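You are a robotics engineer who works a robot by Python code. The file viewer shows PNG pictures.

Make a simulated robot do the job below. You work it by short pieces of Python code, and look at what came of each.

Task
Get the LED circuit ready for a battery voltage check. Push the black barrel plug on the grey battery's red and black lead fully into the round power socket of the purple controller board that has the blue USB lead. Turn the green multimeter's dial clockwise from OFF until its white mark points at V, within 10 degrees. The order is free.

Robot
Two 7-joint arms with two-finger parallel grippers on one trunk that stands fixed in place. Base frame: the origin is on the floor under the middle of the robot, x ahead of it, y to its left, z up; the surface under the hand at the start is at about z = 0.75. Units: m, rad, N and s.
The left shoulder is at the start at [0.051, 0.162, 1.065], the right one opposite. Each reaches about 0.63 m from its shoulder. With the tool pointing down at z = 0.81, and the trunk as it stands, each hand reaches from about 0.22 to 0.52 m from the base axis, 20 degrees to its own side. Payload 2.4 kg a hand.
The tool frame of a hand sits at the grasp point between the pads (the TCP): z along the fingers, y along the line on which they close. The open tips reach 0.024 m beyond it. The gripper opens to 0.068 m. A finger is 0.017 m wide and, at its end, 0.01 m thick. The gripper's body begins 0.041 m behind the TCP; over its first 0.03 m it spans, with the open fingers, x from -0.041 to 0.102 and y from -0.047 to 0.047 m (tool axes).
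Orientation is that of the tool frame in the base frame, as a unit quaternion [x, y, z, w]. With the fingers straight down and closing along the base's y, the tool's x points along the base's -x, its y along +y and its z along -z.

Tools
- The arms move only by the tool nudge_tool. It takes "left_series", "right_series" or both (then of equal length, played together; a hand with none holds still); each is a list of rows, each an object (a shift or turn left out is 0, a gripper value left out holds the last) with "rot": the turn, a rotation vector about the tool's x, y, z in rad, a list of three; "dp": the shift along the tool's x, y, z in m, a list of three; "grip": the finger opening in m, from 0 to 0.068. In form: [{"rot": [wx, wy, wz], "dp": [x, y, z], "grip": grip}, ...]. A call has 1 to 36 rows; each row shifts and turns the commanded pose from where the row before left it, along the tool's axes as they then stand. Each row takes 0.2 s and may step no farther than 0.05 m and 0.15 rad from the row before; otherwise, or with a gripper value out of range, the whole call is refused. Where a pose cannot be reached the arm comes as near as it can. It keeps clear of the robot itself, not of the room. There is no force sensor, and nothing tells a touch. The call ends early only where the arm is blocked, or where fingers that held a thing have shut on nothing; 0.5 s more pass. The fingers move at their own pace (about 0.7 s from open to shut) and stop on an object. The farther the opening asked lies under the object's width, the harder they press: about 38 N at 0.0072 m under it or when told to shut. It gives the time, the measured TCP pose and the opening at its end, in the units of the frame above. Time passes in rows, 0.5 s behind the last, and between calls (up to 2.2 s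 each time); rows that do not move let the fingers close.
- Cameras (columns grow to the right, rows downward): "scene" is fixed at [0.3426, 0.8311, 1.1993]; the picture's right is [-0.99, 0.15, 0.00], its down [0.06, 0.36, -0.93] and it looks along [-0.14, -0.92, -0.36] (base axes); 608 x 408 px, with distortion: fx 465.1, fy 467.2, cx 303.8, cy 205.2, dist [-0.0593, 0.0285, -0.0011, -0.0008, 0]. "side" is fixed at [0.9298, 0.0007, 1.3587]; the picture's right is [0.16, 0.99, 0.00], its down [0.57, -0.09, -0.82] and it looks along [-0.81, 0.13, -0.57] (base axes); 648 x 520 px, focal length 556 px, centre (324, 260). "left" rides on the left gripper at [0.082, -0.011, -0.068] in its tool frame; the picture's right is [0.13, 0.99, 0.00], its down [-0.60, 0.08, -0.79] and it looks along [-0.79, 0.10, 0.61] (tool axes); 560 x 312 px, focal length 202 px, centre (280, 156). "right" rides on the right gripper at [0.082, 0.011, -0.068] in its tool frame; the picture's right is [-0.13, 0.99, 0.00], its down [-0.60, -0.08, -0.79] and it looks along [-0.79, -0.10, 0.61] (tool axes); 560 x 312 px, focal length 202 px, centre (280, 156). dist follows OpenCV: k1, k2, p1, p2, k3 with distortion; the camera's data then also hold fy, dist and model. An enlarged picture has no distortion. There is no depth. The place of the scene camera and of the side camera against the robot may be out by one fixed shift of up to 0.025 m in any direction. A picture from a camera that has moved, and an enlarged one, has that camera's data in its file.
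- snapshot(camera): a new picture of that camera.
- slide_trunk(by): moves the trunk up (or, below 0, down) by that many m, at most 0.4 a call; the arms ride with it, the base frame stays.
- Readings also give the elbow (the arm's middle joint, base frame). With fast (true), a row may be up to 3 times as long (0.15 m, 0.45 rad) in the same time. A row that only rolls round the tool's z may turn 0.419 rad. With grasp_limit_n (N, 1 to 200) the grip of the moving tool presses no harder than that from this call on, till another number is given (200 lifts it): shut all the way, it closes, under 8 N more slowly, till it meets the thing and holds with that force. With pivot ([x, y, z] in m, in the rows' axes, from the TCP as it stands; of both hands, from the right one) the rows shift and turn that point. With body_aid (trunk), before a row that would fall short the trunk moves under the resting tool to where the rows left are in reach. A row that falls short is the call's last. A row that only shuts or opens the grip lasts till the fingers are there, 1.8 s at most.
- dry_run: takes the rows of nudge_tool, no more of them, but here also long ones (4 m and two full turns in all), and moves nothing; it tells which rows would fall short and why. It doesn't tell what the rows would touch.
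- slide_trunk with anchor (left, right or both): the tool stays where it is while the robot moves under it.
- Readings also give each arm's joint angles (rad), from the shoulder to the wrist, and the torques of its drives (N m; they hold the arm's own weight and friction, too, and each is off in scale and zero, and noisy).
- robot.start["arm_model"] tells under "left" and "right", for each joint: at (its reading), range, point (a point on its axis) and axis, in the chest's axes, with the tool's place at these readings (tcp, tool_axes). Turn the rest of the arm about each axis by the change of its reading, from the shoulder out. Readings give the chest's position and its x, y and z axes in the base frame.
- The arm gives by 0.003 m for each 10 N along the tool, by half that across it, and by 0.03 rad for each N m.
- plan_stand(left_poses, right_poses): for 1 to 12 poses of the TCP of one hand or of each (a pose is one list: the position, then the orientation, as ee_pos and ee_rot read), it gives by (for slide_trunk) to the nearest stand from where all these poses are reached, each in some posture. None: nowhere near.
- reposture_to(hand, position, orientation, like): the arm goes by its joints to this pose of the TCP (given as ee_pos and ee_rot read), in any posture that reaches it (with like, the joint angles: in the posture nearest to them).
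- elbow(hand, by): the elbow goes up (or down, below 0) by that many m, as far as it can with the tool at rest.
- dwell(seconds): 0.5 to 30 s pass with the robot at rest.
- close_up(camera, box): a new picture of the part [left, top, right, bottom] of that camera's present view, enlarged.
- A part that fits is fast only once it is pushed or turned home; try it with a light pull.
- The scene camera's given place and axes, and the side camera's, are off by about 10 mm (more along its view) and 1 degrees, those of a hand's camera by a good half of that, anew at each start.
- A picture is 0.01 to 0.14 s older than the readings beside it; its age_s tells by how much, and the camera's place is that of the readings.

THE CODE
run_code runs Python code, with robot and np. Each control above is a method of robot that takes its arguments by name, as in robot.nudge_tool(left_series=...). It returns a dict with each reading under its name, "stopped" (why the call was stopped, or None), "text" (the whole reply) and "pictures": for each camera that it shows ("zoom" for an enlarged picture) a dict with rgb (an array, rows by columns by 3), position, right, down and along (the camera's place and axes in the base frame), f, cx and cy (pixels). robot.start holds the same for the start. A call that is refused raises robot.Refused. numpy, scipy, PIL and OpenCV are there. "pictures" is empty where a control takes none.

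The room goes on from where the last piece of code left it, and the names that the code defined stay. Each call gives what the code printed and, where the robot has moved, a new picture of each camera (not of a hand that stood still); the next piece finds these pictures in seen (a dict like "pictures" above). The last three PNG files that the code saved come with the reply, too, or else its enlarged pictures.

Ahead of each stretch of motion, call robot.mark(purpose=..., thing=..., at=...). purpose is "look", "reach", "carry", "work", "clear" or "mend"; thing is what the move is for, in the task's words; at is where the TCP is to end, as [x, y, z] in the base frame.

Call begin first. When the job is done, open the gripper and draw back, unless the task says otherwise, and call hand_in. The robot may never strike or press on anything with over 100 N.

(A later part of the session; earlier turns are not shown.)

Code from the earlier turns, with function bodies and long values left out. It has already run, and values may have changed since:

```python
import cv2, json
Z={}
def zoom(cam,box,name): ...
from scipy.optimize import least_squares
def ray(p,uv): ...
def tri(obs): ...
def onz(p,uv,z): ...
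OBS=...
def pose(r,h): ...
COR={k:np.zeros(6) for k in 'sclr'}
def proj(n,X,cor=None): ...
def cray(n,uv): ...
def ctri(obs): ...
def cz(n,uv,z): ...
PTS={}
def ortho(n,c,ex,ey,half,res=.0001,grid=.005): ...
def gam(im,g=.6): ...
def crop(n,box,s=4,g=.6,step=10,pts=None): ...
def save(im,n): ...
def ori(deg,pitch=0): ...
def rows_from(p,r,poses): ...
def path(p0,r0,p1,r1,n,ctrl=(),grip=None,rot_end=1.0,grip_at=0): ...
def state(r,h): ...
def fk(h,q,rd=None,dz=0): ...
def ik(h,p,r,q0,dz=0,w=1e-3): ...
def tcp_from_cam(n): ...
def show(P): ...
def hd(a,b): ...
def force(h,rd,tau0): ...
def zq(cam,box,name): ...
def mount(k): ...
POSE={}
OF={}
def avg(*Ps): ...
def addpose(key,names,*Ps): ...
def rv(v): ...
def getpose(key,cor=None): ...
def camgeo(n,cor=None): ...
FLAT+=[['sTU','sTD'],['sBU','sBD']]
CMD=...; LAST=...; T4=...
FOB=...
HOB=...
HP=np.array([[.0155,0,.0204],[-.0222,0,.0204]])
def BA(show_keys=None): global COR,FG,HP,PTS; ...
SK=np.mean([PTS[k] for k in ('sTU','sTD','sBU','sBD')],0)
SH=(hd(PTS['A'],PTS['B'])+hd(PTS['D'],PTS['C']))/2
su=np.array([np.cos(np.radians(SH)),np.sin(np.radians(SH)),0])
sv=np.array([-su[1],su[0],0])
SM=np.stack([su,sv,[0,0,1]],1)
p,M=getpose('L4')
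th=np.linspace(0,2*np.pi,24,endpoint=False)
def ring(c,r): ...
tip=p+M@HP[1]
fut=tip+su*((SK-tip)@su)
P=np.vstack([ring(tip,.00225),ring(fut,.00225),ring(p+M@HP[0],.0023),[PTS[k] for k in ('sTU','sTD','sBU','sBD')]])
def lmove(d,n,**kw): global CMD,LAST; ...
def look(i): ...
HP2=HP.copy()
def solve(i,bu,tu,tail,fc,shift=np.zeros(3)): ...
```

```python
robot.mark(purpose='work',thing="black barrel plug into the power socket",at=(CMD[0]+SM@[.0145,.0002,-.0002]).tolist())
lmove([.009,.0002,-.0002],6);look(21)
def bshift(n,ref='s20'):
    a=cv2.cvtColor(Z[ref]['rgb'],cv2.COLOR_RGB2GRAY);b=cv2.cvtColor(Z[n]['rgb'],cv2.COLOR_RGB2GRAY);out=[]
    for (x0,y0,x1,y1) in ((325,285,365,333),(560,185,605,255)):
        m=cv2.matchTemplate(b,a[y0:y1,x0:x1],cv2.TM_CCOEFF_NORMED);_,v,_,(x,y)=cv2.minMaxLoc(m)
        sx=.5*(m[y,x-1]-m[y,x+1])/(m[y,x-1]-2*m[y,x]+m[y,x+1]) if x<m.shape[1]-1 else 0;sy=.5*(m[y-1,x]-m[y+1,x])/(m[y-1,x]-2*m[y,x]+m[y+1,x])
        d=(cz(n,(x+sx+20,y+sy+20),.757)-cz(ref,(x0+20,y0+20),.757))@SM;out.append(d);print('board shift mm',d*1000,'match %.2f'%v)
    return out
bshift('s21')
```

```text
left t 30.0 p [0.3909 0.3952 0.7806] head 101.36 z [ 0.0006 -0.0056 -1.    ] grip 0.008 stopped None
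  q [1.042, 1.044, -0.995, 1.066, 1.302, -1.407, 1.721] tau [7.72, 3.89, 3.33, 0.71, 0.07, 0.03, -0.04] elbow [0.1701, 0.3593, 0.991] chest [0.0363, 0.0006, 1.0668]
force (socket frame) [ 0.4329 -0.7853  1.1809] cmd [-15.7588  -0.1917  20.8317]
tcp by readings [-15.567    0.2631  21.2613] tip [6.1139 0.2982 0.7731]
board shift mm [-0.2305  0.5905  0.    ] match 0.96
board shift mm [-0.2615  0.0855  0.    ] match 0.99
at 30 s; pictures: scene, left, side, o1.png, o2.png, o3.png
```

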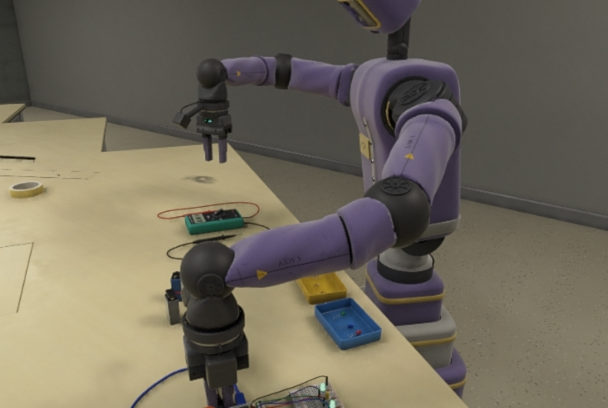

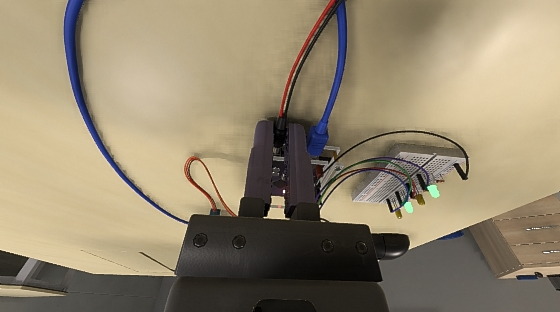

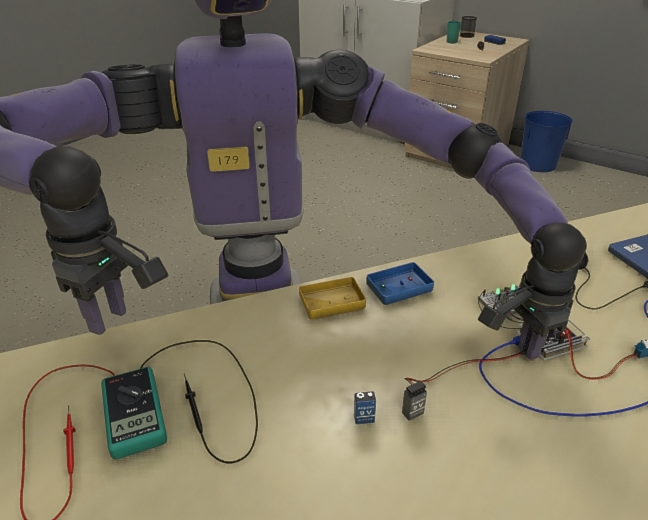

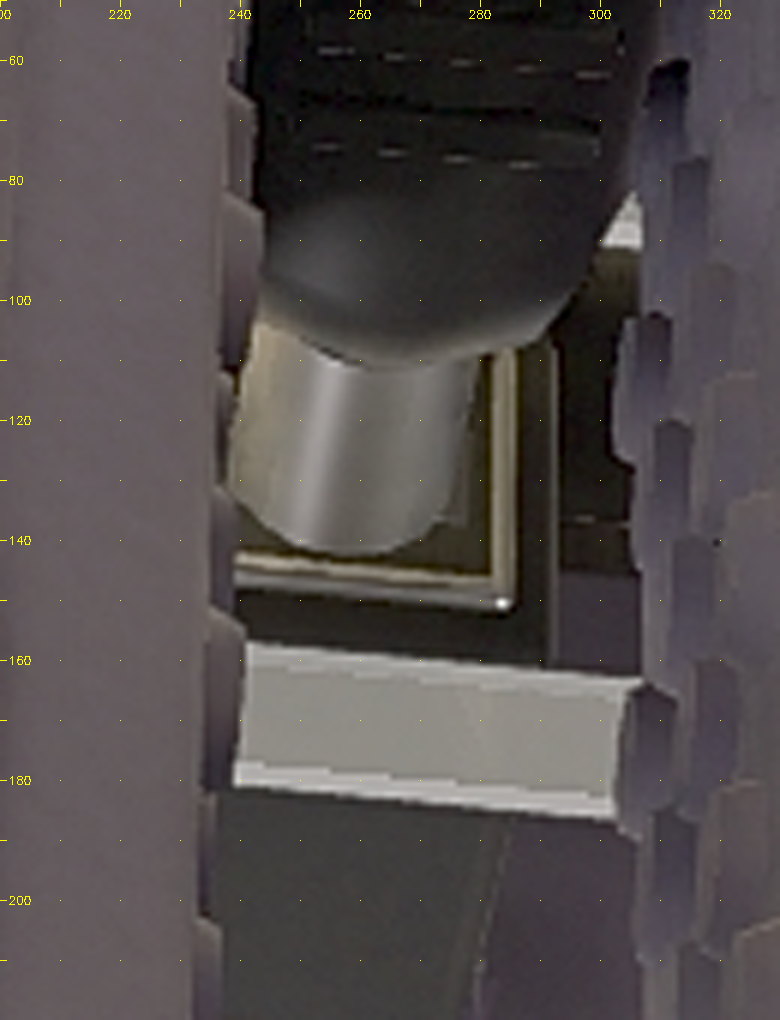

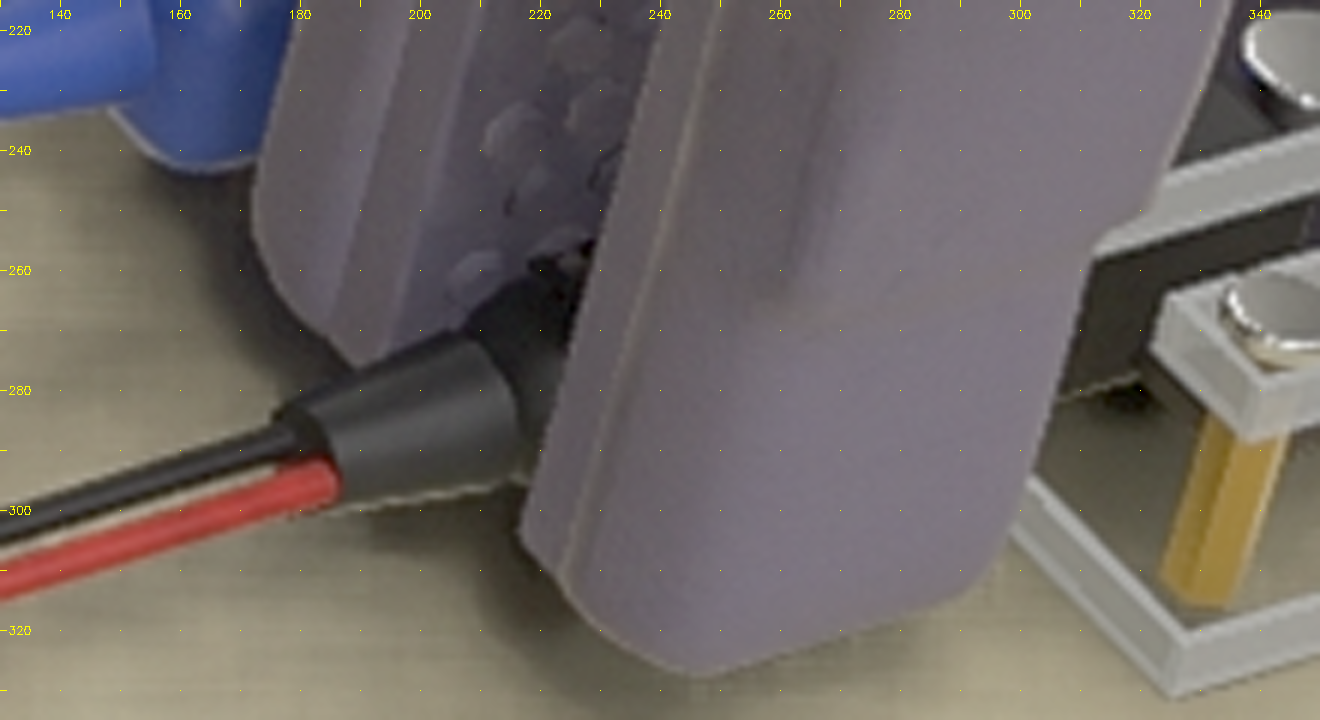

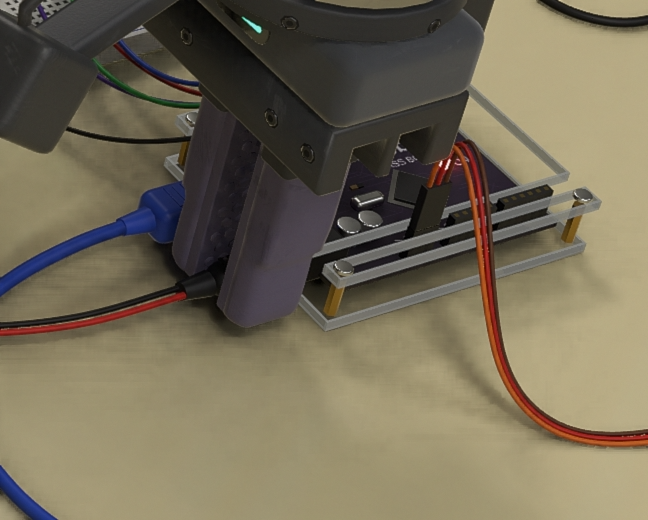

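```python
robot.mark(purpose='work',thing="black barrel plug into the power socket",at=(CMD[0]+SM@[.0075,-.0002,-.0006]).tolist())
lmove([.0075,-.0002,-.0006],6);look(22);bshift('s22')
```

```text
left t 31.2 p [0.3894 0.4013 0.7805] head 101.36 z [ 0.0006 -0.0056 -1.    ] grip 0.008 stopped None
  q [1.045, 1.038, -0.99, 1.025, 1.304, -1.401, 1.684] tau [6.88, 4.71, 2.91, 0.95, -0.06, 0.0, 0.04] elbow [0.1719, 0.3557, 0.9921] chest [0.0363, 0.0005, 1.0669]
force (socket frame) [1.2194 1.3067 1.102 ] cmd [-8.2588 -0.3917 20.2317]
tcp by readings [-8.7065 -0.1762 20.344 ] tip [12.9587 -0.1531 -0.1609]
board shift mm [ 6.4883 -0.1651  0.    ] match 0.94
board shift mm [6.5235 1.8261 0.    ] match 0.98
at 31 s; pictures: scene, left, side, o1.png, o2.png, o3.png
```

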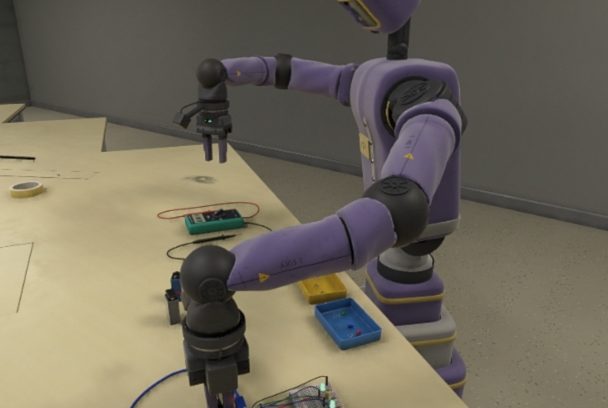

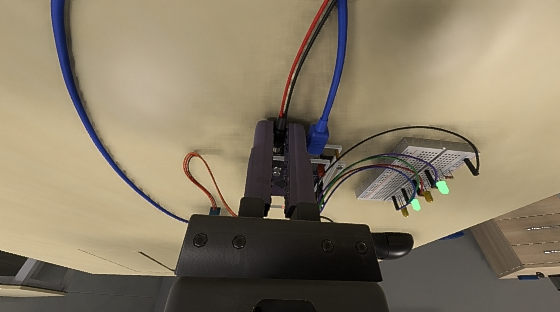

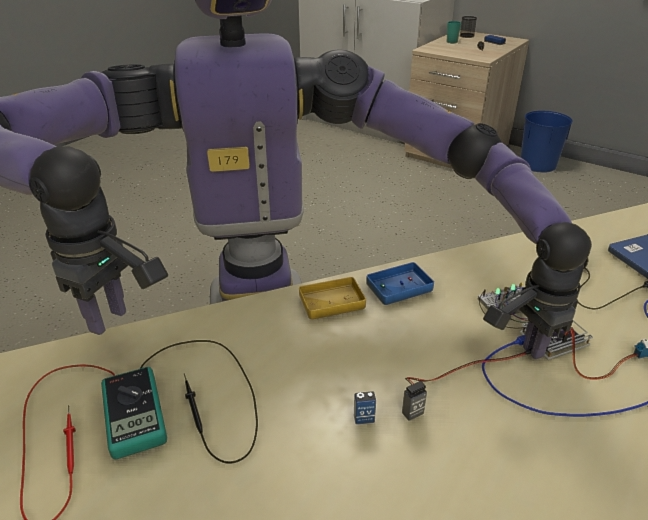

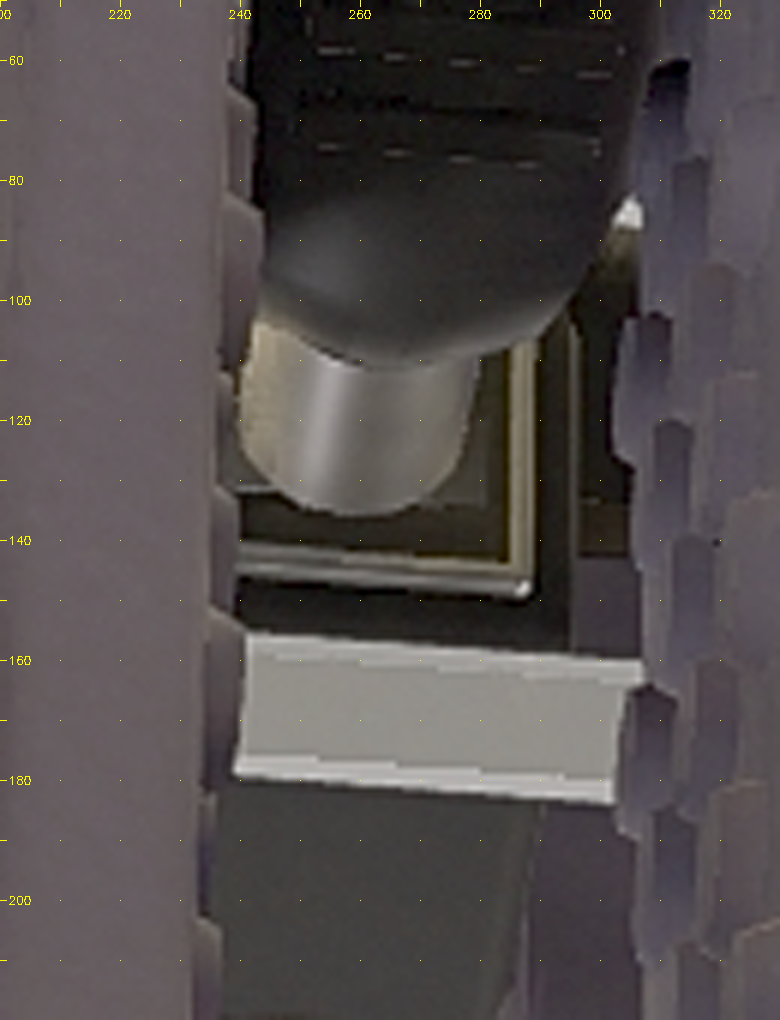

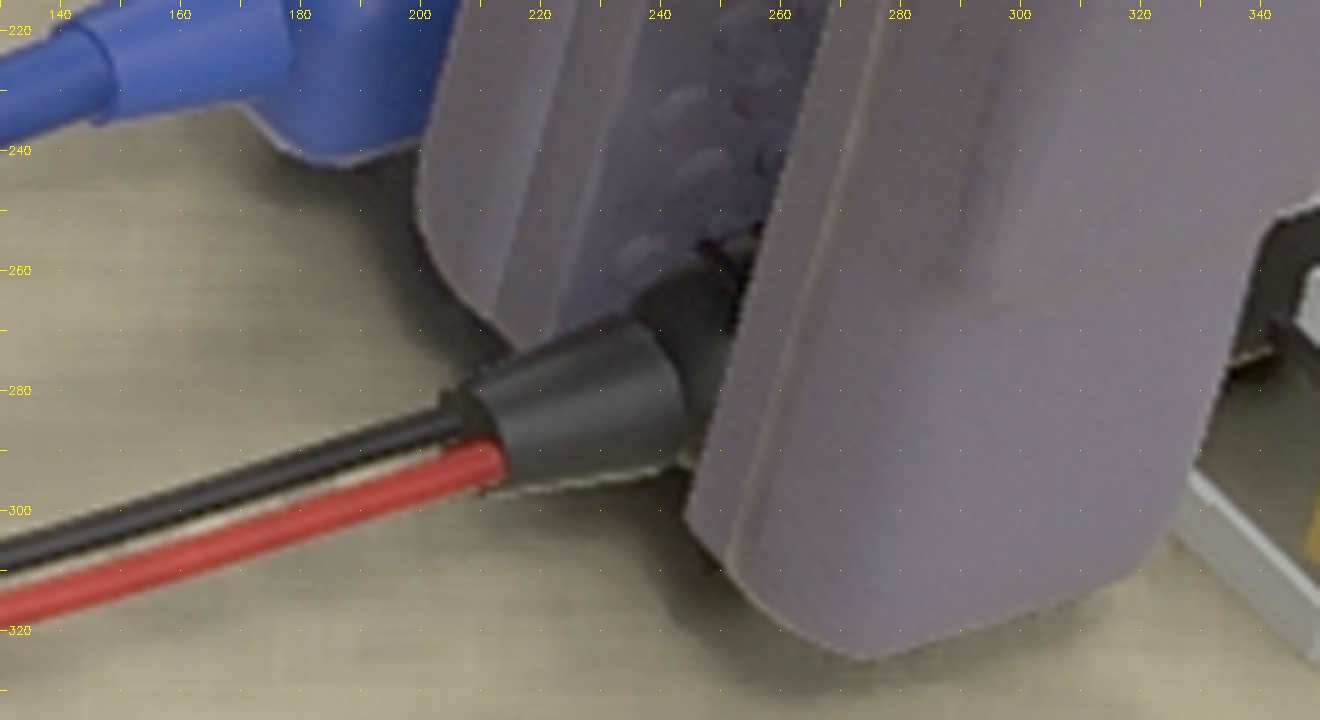

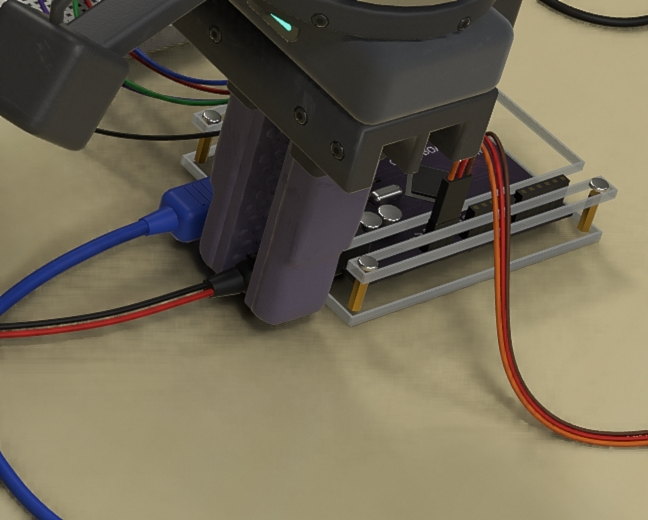

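```python
def hand_pt(n,uv,y=None,z=None):
    o,d=cray(n,uv);p,M=getpose(OF[n]);o=(o-p)@M;d=d@M
    return o+d*((z-o[2])/d[2] if z is not None else (y-o[1])/d[1])
for n,uv in (('l20',(252,167.7)),('l21',(256,142.3)),('l22',(258,135.8))): print(n,'barrel top meets face, tool mm',hand_pt(n,uv,z=.0207-.0022)*1000)
for n,uv in (('l20',(279.7,197)),('l21',(285.7,152)),('l22',(289,149.5))): print(n,'rim corner',hand_pt(n,uv,z=.0207-.0036)*1000)
def sf(X): return (X-SK)@SM*1000
for k in 'ABCD': print(k,sf(PTS[k]))
for name,obs in {'top plate front corner':[('s_board',(251,333)),('l1b',(147,145))],'top plate far corner':[('s_board',(511,255)),('l1b',(248,285))],
 'base corner':[('s_board',(268,413)),('l1b',(115.5,91.5))],'usb metal at socket':[('s_board',(180,277.5)),('l_sock',(252,121))],
 'servo conn top':[('s_board',(363,270)),('l1b',(164,249))],'jack rear top':[('s_board',(270,305.5)),('l_sock',(290,208))]}.items():
    X,e=ctri(obs);print(name,sf(X),e)
save(np.hstack([gam(ortho(n,SK+[0,0,dz]+.015*sv+.005*su,-sv,su,(.036,.045),res=.00015)) for n,dz in (('s_board',.0075),('l_board',.0075),('l1b',.0075))]),'o1')
zq('left',[270,115,364,167],'l22u');OF['l22u']='L22';save(crop('l22u',(150,0,500,312),3,step=20),'o2')
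zoom('side',[390,320,560,430],'s22w')
```

```text
l20 barrel top meets face, tool mm [-21.5351  -0.0339  18.5   ]
l21 barrel top meets face, tool mm [-16.5666  -0.1554  18.5   ]
l22 barrel top meets face, tool mm [-15.3208  -0.073   18.5   ]
l20 rim corner [-25.0852   3.838   17.1   ]
l21 rim corner [-16.096    3.3033  17.1   ]
l22 rim corner [-15.5705   3.6159  17.1   ]
A [ 2.993  45.5308  8.4771]
B [76.4377 45.5348  8.6027]
C [ 76.6974 -13.3028   8.584 ]
D [  3.4078 -13.2988   8.5611]
top plate front corner [-0.0015 -4.9792  8.0597] [0.42, 0.42]
top plate far corner [80.1216 -5.1811  7.6245] [0.21, 0.21]
base corner [  0.1899 -16.5706  -9.2763] [0.02, 0.02]
usb metal at socket [ 0.0502 21.4139  3.3244] [0.03, 0.03]
servo conn top [26.6723 -8.4512 22.9898] [0.21, 0.21]
jack rear top [13.5721  4.1061  4.1381] [0.19, 0.19]
s22w (520, 648, 3) {'position': array([0.9298, 0.0007, 1.3587]), 'right': array([0.1588, 0.9873, 0.    ]), 'down': array([ 0.567 , -0.0912, -0.8186]), 'along': array([-0.8083,  0.13  , -0.5743]), 'f': 2118.3, 'cx': -251.6, 'cy': -178.4, 'age_s': 0.105}
at 31 s; pictures: o1.png, o2.png, s22w.png
```

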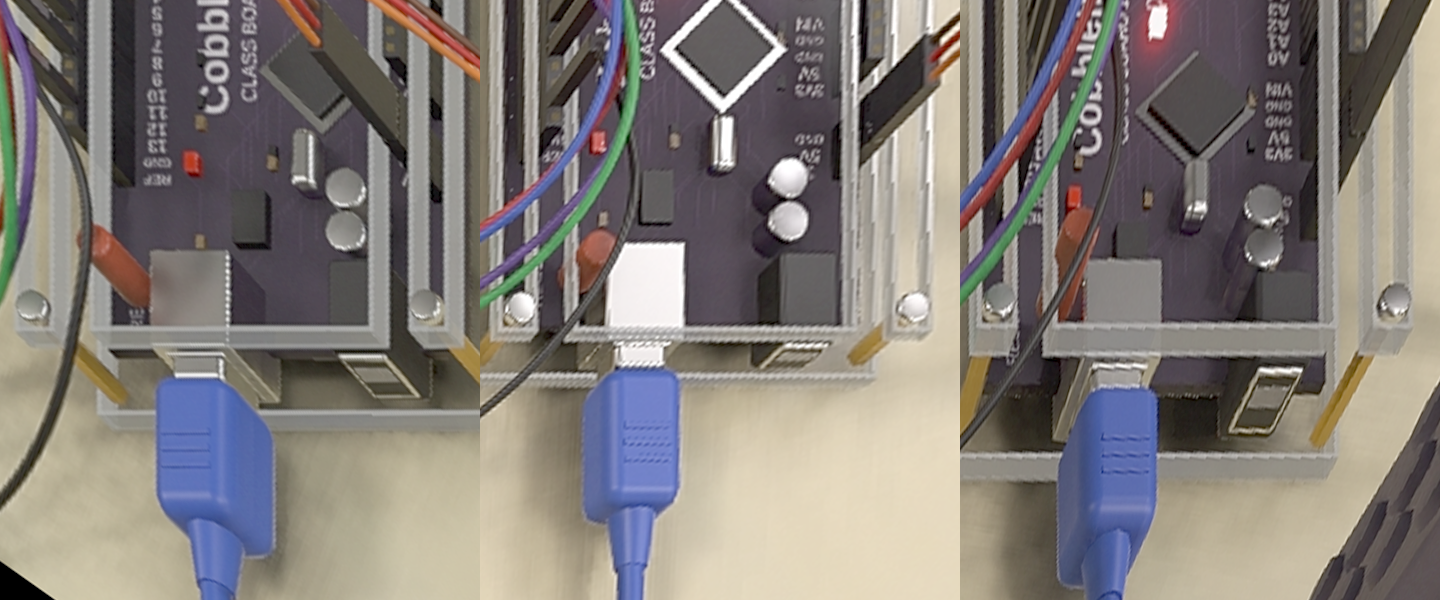

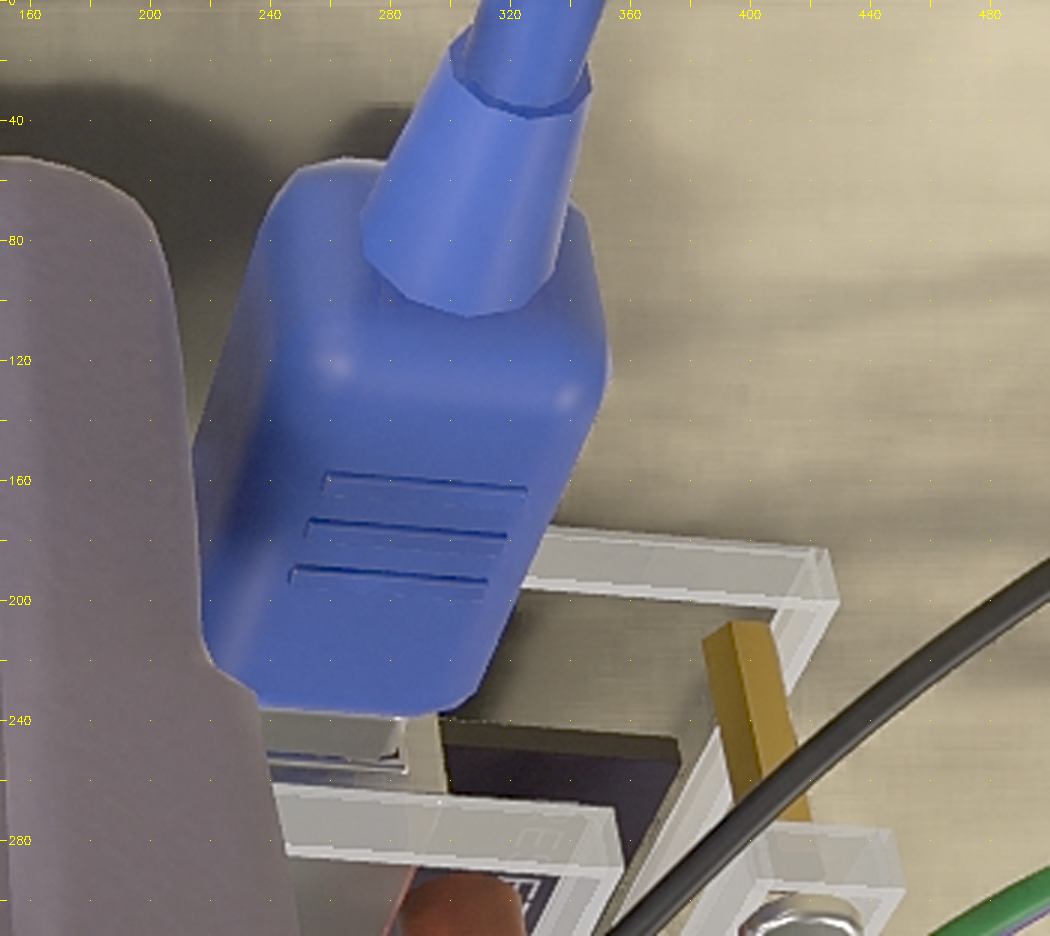

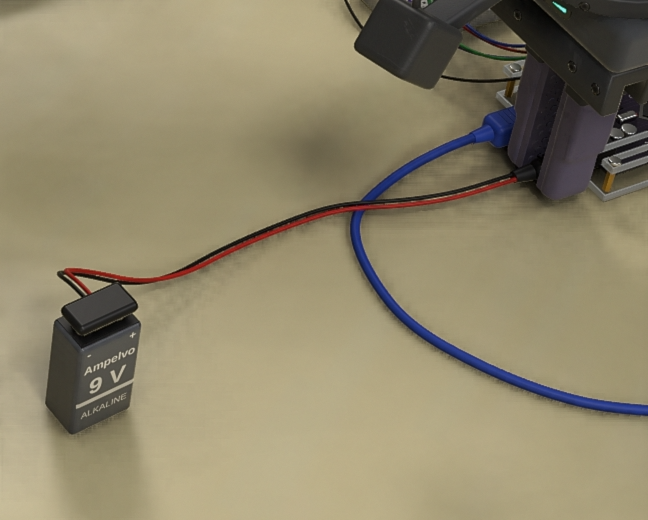

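```python
robot.mark(purpose='work',thing="black barrel plug into the power socket",at=(CMD[0]+SM@[.005,0,0]).tolist())
p1=CMD[0]+[0,0,-.0028];p2=p1+SM@[.005,.0001,-.0002]
ps=path(*CMD,p1,CMD[1],3)+path(p1,CMD[1],p2,CMD[1],5)
LAST=robot.nudge_tool(left_series=rows_from(*CMD,ps),grasp_limit_n=200);CMD=(p2,CMD[1])
state(LAST,'left');print('force (socket frame)',force('left',LAST,T4)@SM,'cmd',sf(CMD[0]))
look(23);bshift('s23')
```

```text
left t 33.1 p [0.3886 0.4077 0.7769] head 101.36 z [ 0.0003 -0.0028 -1.    ] grip 0.008 stopped None
  q [1.042, 1.037, -0.988, 0.991, 1.306, -1.395, 1.655] tau [6.87, 4.88, 2.88, 0.96, 0.05, 0.0, -0.02] elbow [0.1721, 0.3602, 0.9903] chest [0.0362, 0.0005, 1.0669]
force (socket frame) [1.2215 1.7585 1.5148] cmd [-3.2588 -0.2917 17.2317]
tcp by readings [-2.286  -0.1351 17.0493] tip [19.4347 -0.1115 -3.3968]
board shift mm [11.5052 -0.0264  0.    ] match 0.90
board shift mm [11.427   3.2801  0.    ] match 0.97
at 33 s; pictures: scene, left, side, o1.png, o2.png, o3.png
```

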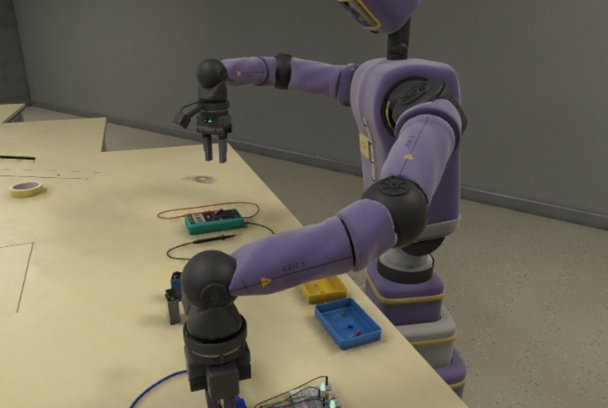

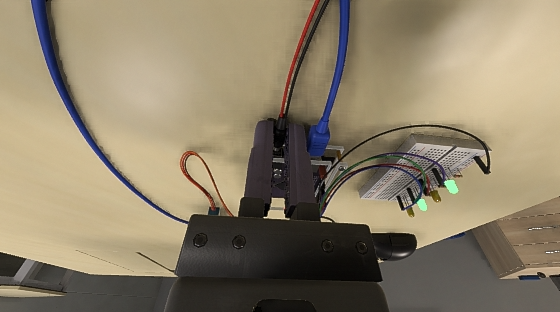

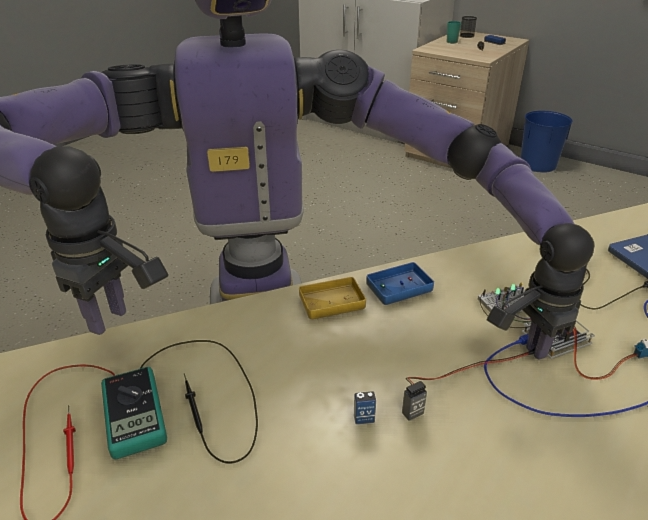

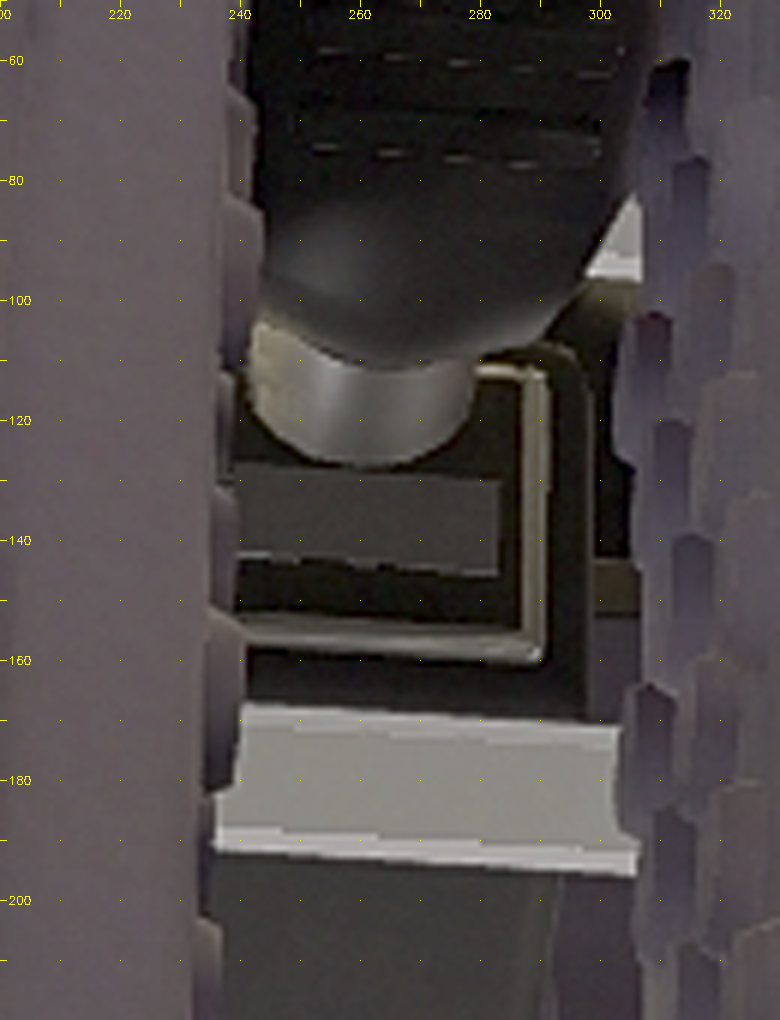

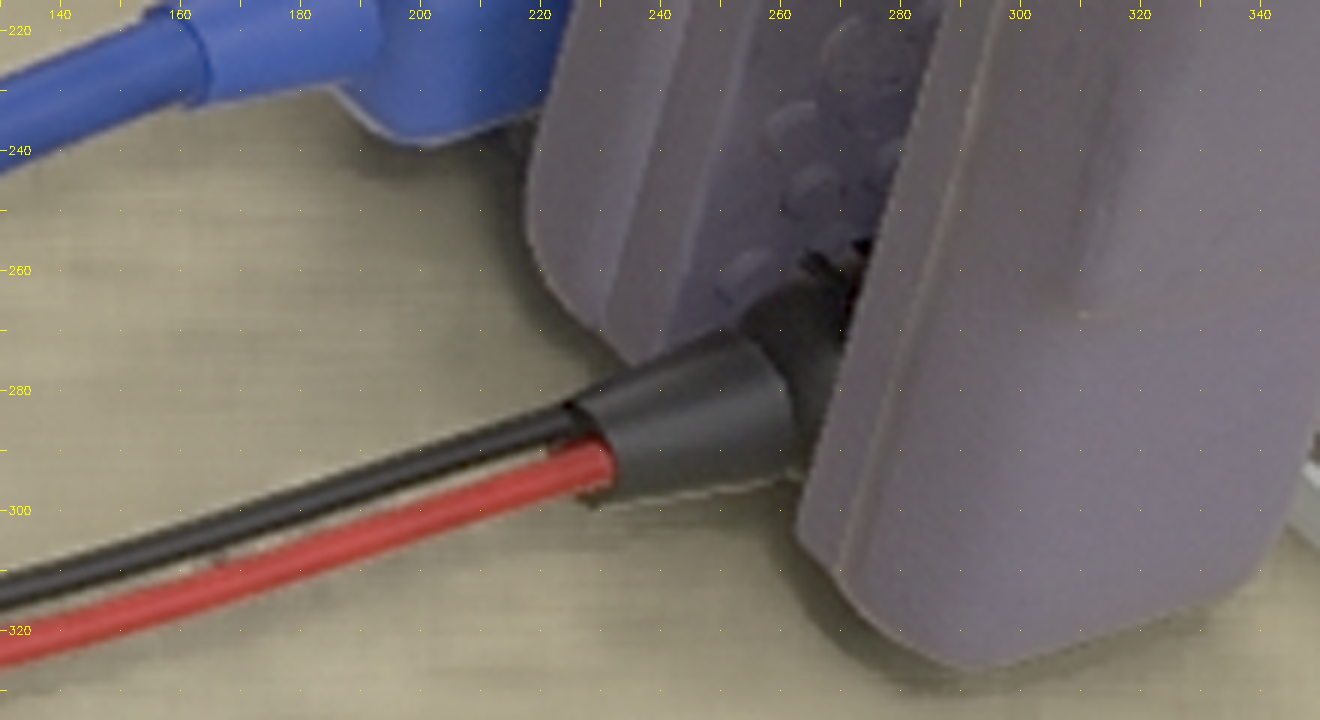

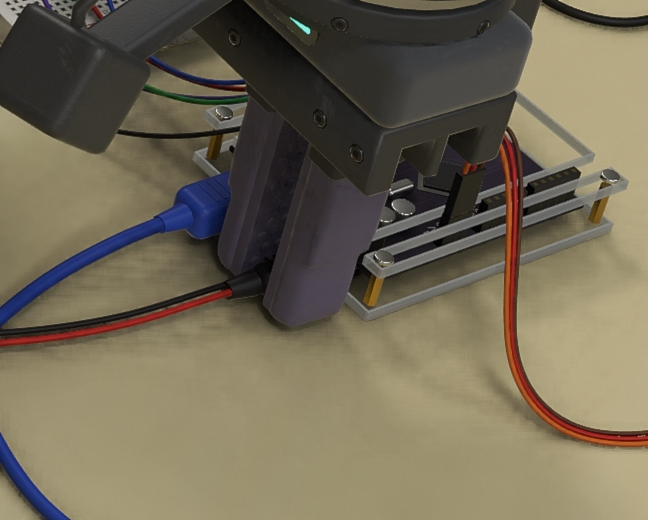

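```python
print('barrel top meets face',hand_pt('l23',(260,127.8),z=.0185)*1000)
robot.mark(purpose='work',thing="black barrel plug: light pull to check the fit",at=(CMD[0]+SM@[-.0065,0,.0033]).tolist())
p1=CMD[0]+SM@[-.001,0,.0033];p2=p1+SM@[-.0055,0,0]
ps=path(*CMD,p1,CMD[1],3)+path(p1,CMD[1],p2,CMD[1],5)
LAST=robot.nudge_tool(left_series=rows_from(*CMD,ps));CMD=(p2,CMD[1])
state(LAST,'left');print('force (socket frame)',force('left',LAST,T4)@SM,'cmd',sf(CMD[0]))
look(24);bshift('s24')
```

```text
barrel top meets face [-13.8189  -0.0259  18.5   ]
left t 35.1 p [0.3902 0.3994 0.78  ] head 101.28 z [ 0.0006 -0.0056 -1.    ] grip 0.008 stopped None
  q [1.084, 1.054, -1.065, 1.031, 1.344, -1.381, 1.695] tau [6.81, 4.58, 3.4, 0.57, 0.12, -0.03, -0.01] elbow [0.1745, 0.3581, 0.9981] chest [0.0364, 0.0006, 1.0665]
force (socket frame) [1.3218 0.7686 0.9458] cmd [-9.7588 -0.2917 20.5317]
tcp by readings [-9.9924  0.1689 20.4171] tip [11.691   0.1692 -0.0685]
board shift mm [ 4.4591 -0.5251  0.    ] match 0.94
board shift mm [ 4.7724 -0.6859  0.    ] match 0.98
at 35 s; pictures: scene, left, side, o1.png, o2.png, o3.png
```

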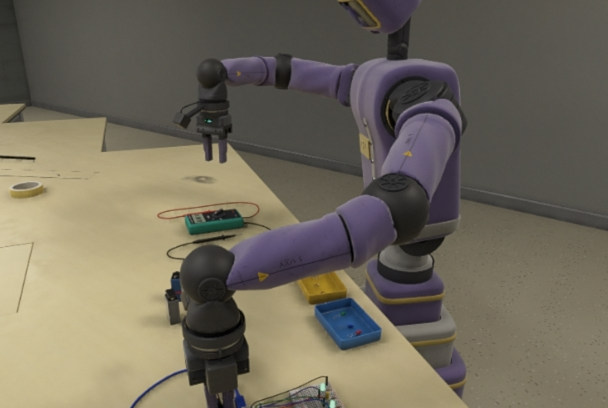

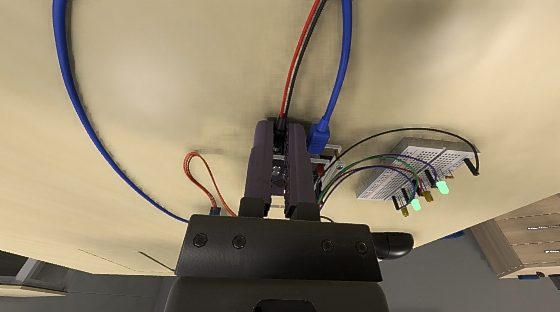

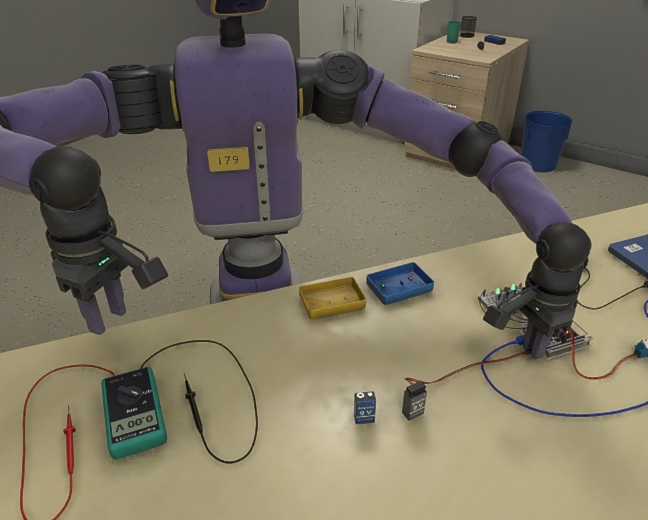

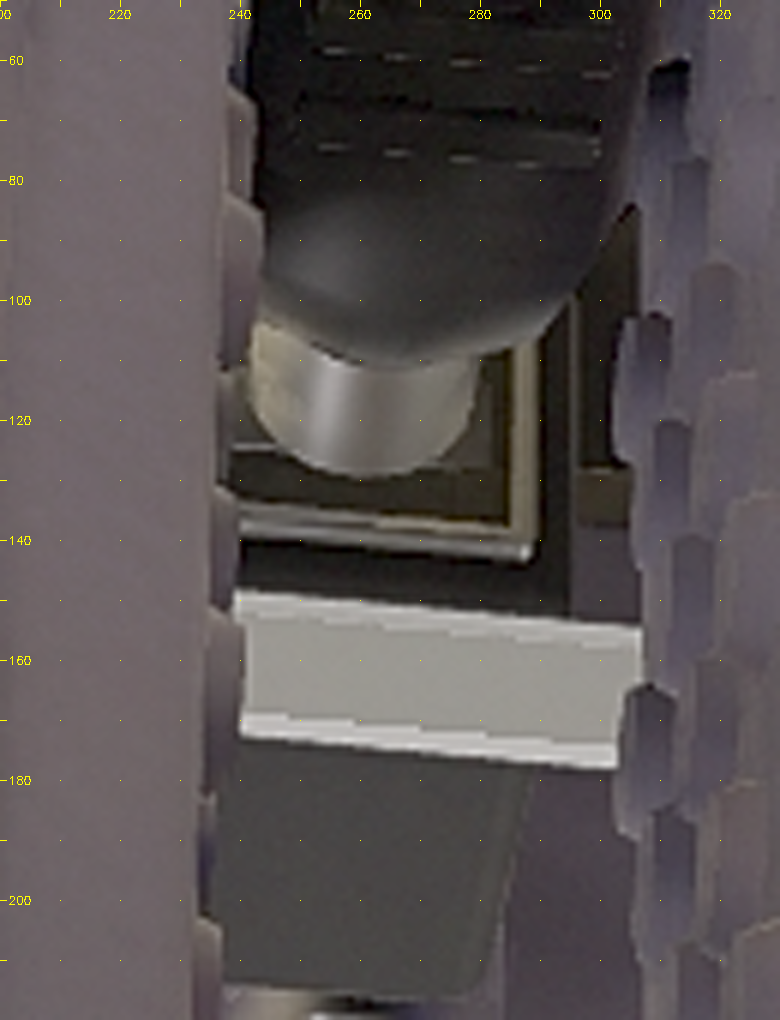

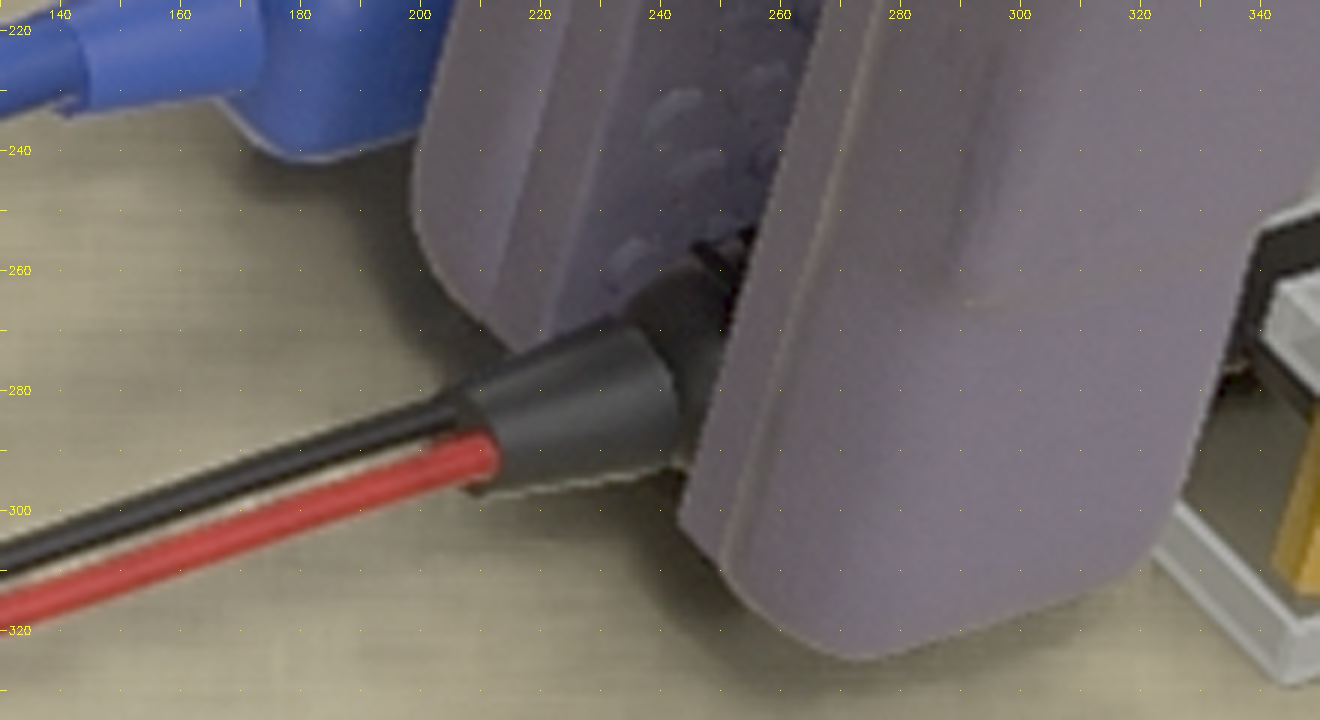

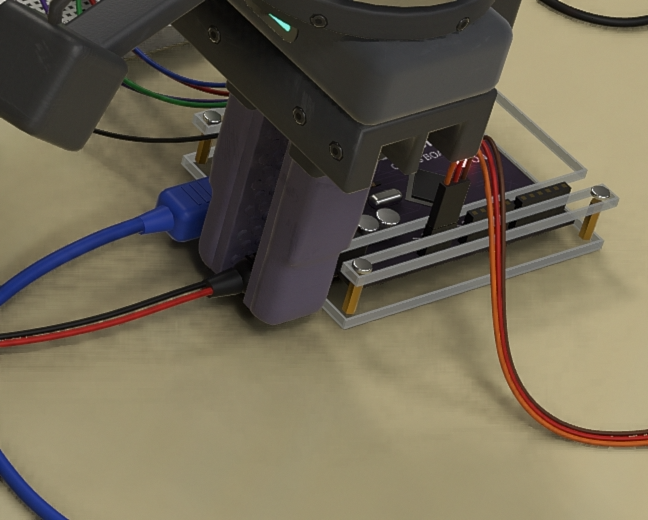

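```python
print('barrel top meets face',hand_pt('l24',(260,129.5),z=.0185)*1000,'rim',hand_pt('l24',(289.3,143.5),z=.0171)*1000)
for i in (20,21,22,23,24): show(tcp_from_cam(f'l{i}'))
robot.mark(purpose='work',thing="black barrel plug: light pull to check the fit",at=(CMD[0]+SM@[-.0045,.0003,0]).tolist())
lmove([-.0045,.0003,0],5);look(25);bshift('s25');show(tcp_from_cam('l25'))
```

```text
barrel top meets face [-14.1286   0.0128  18.5   ] rim [-14.452    3.4896  17.1   ]
[0.3925 0.3862 0.7808] head 101.36 z [ 0.0028 -0.0012 -1.    ]
[0.3901 0.3946 0.7813] head 101.48 z [-0.0003 -0.0021 -1.    ]
[0.3897 0.4021 0.7796] head 101.46 z [ 0.0008 -0.0035 -1.    ]
[0.3879 0.4083 0.7766] head 101.50 z [ 0.0006 -0.0009 -1.    ]
[0.3888 0.4014 0.7803] head 101.42 z [ 0.0004 -0.0017 -1.    ]
left t 36.1 p [0.3904 0.3971 0.7805] head 101.36 z [ 0.0006 -0.0056 -1.    ] grip 0.008 stopped None
  q [1.08, 1.052, -1.065, 1.049, 1.34, -1.382, 1.712] tau [7.35, 3.93, 3.11, 0.51, 0.08, 0.02, -0.06] elbow [0.1693, 0.3578, 0.9949] chest [0.0364, 0.0006, 1.0666]
force (socket frame) [ 0.8169 -0.7165  0.2155] cmd [-14.2588   0.0083  20.5317]
tcp by readings [-13.049    0.173   19.9186] tip [ 8.6365  0.1825 -0.5648]
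board shift mm [ 1.0986 -0.1322  0.    ] match 0.96
board shift mm [ 1.0748 -0.2795  0.    ] match 0.97
[0.3898 0.3977 0.7788] head 101.46 z [ 0.0016 -0.0013 -1.    ]
at 36 s; pictures: scene, left, side, o1.png, o2.png, o3.png
```

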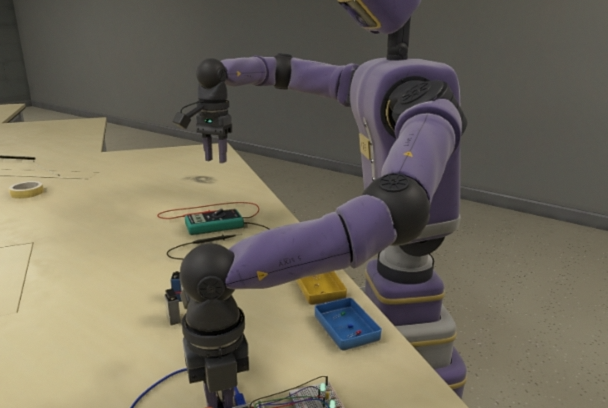

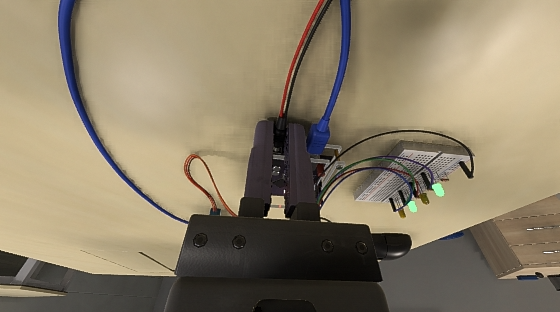

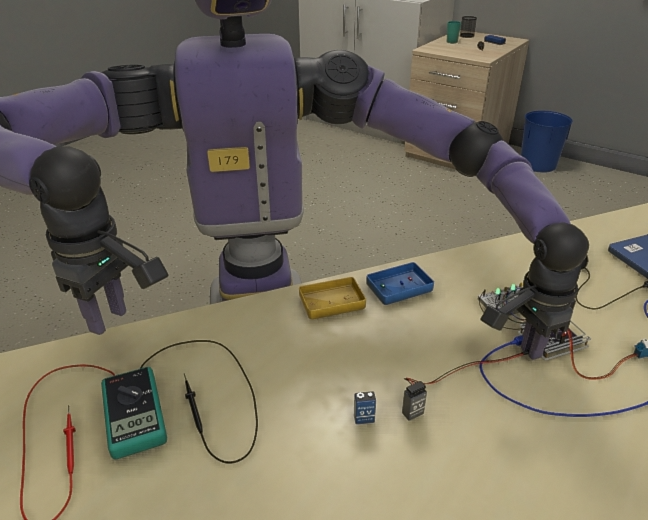

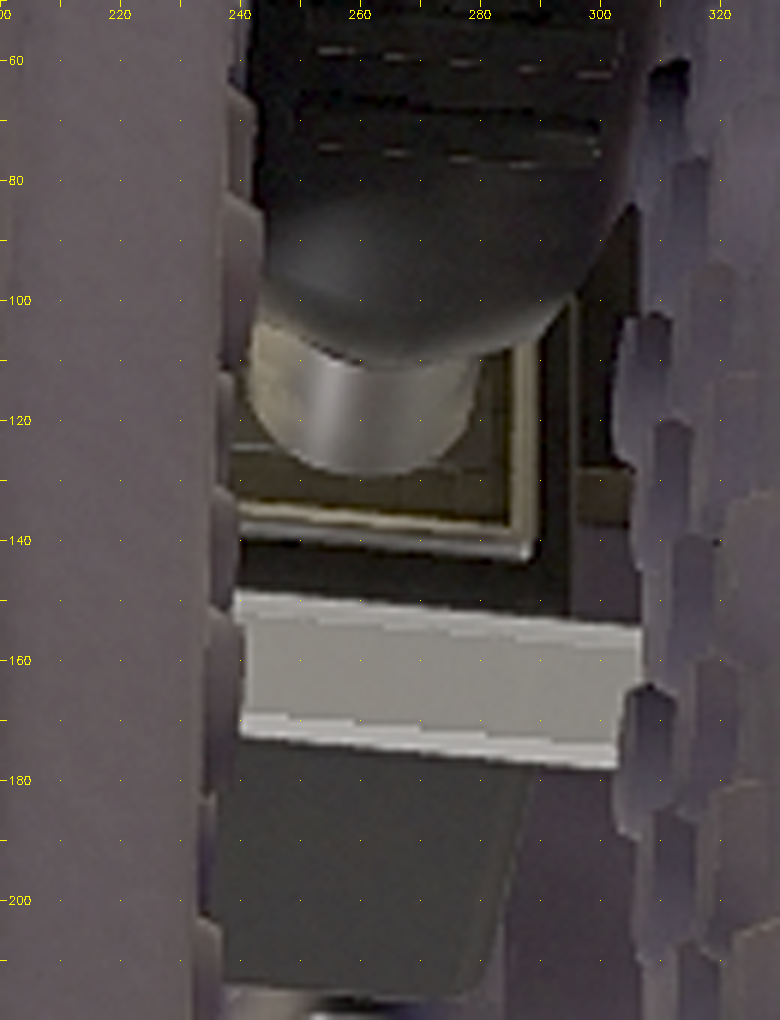

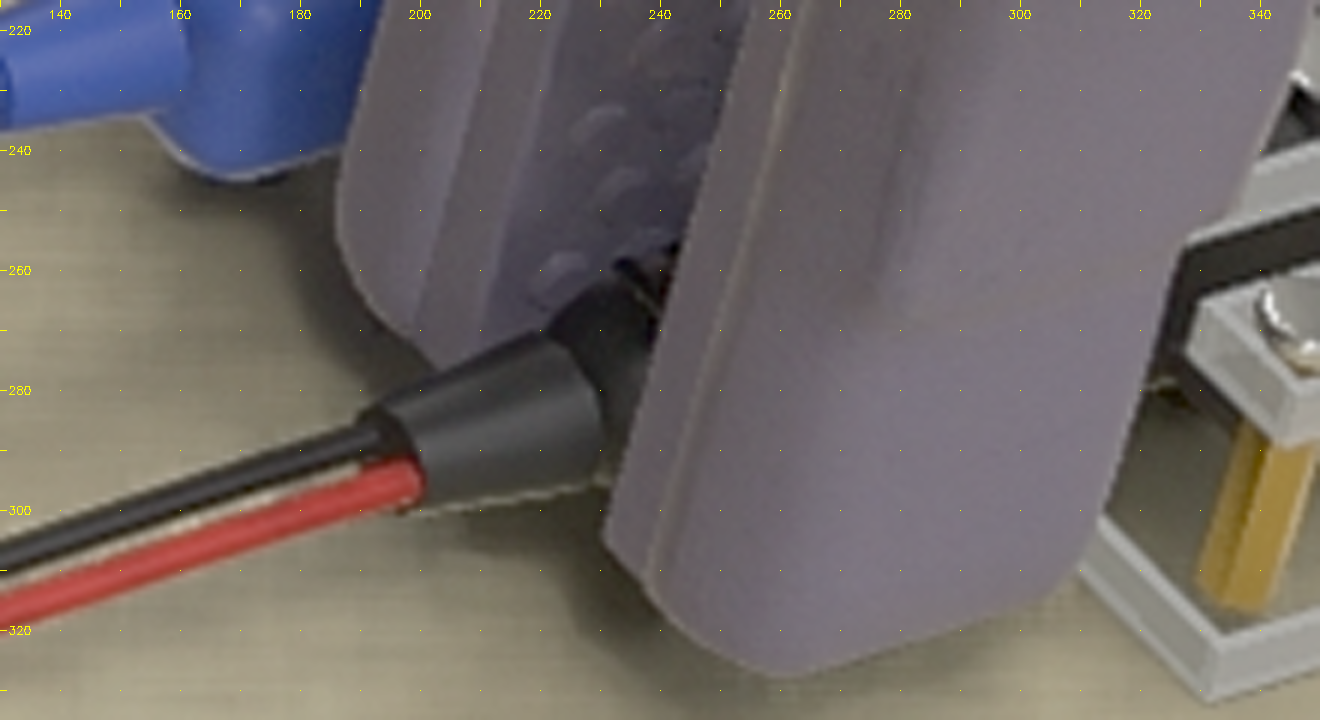

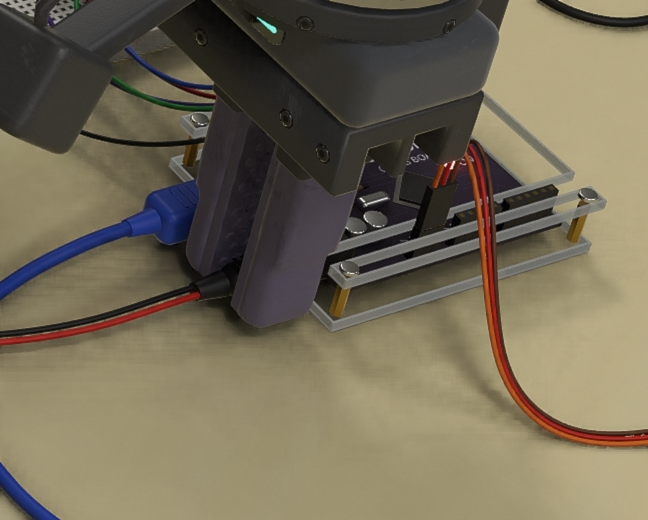

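```python
tgt=(CMD[0]+[0,0,.12],CMD[1])
robot.mark(purpose='clear',thing="black barrel plug",at=tgt[0].tolist())
LAST=robot.nudge_tool(left_series=[{'grip':.014}]+rows_from(*CMD,path(*CMD,*tgt,9)));CMD=tgt
state(LAST,'left')
zq('side',[490,305,598,392],'s26');zq('left',[233,15,347,79],'l26');zq('side',[80,355,200,465],'s27')
bshift('s26')
save(crop('s26',(130,130,430,350),4,step=20),'o1');save(crop('l26',(100,0,500,312),3,step=20),'o2');save(Z['s27']['rgb'],'o3')
```

```text
left t 38.9 p [0.3925 0.3968 0.9007] head 101.45 z [ 0.0006 -0.0056 -1.    ] grip 0.0139 stopped None
  q [1.328, 1.14, -0.972, 1.21, 1.337, -1.751, 1.773] tau [7.26, 2.85, 3.33, 1.17, 0.07, 0.0, 0.01] elbow [0.1644, 0.3684, 1.0349] chest [0.0363, 0.0005, 1.0666]
board shift mm [0.0042 0.4349 0.    ] match 0.98
board shift mm [ 0.0392 -0.3623  0.    ] match 0.99
at 39 s; pictures: scene, left, side, o1.png, o2.png, o3.png
```

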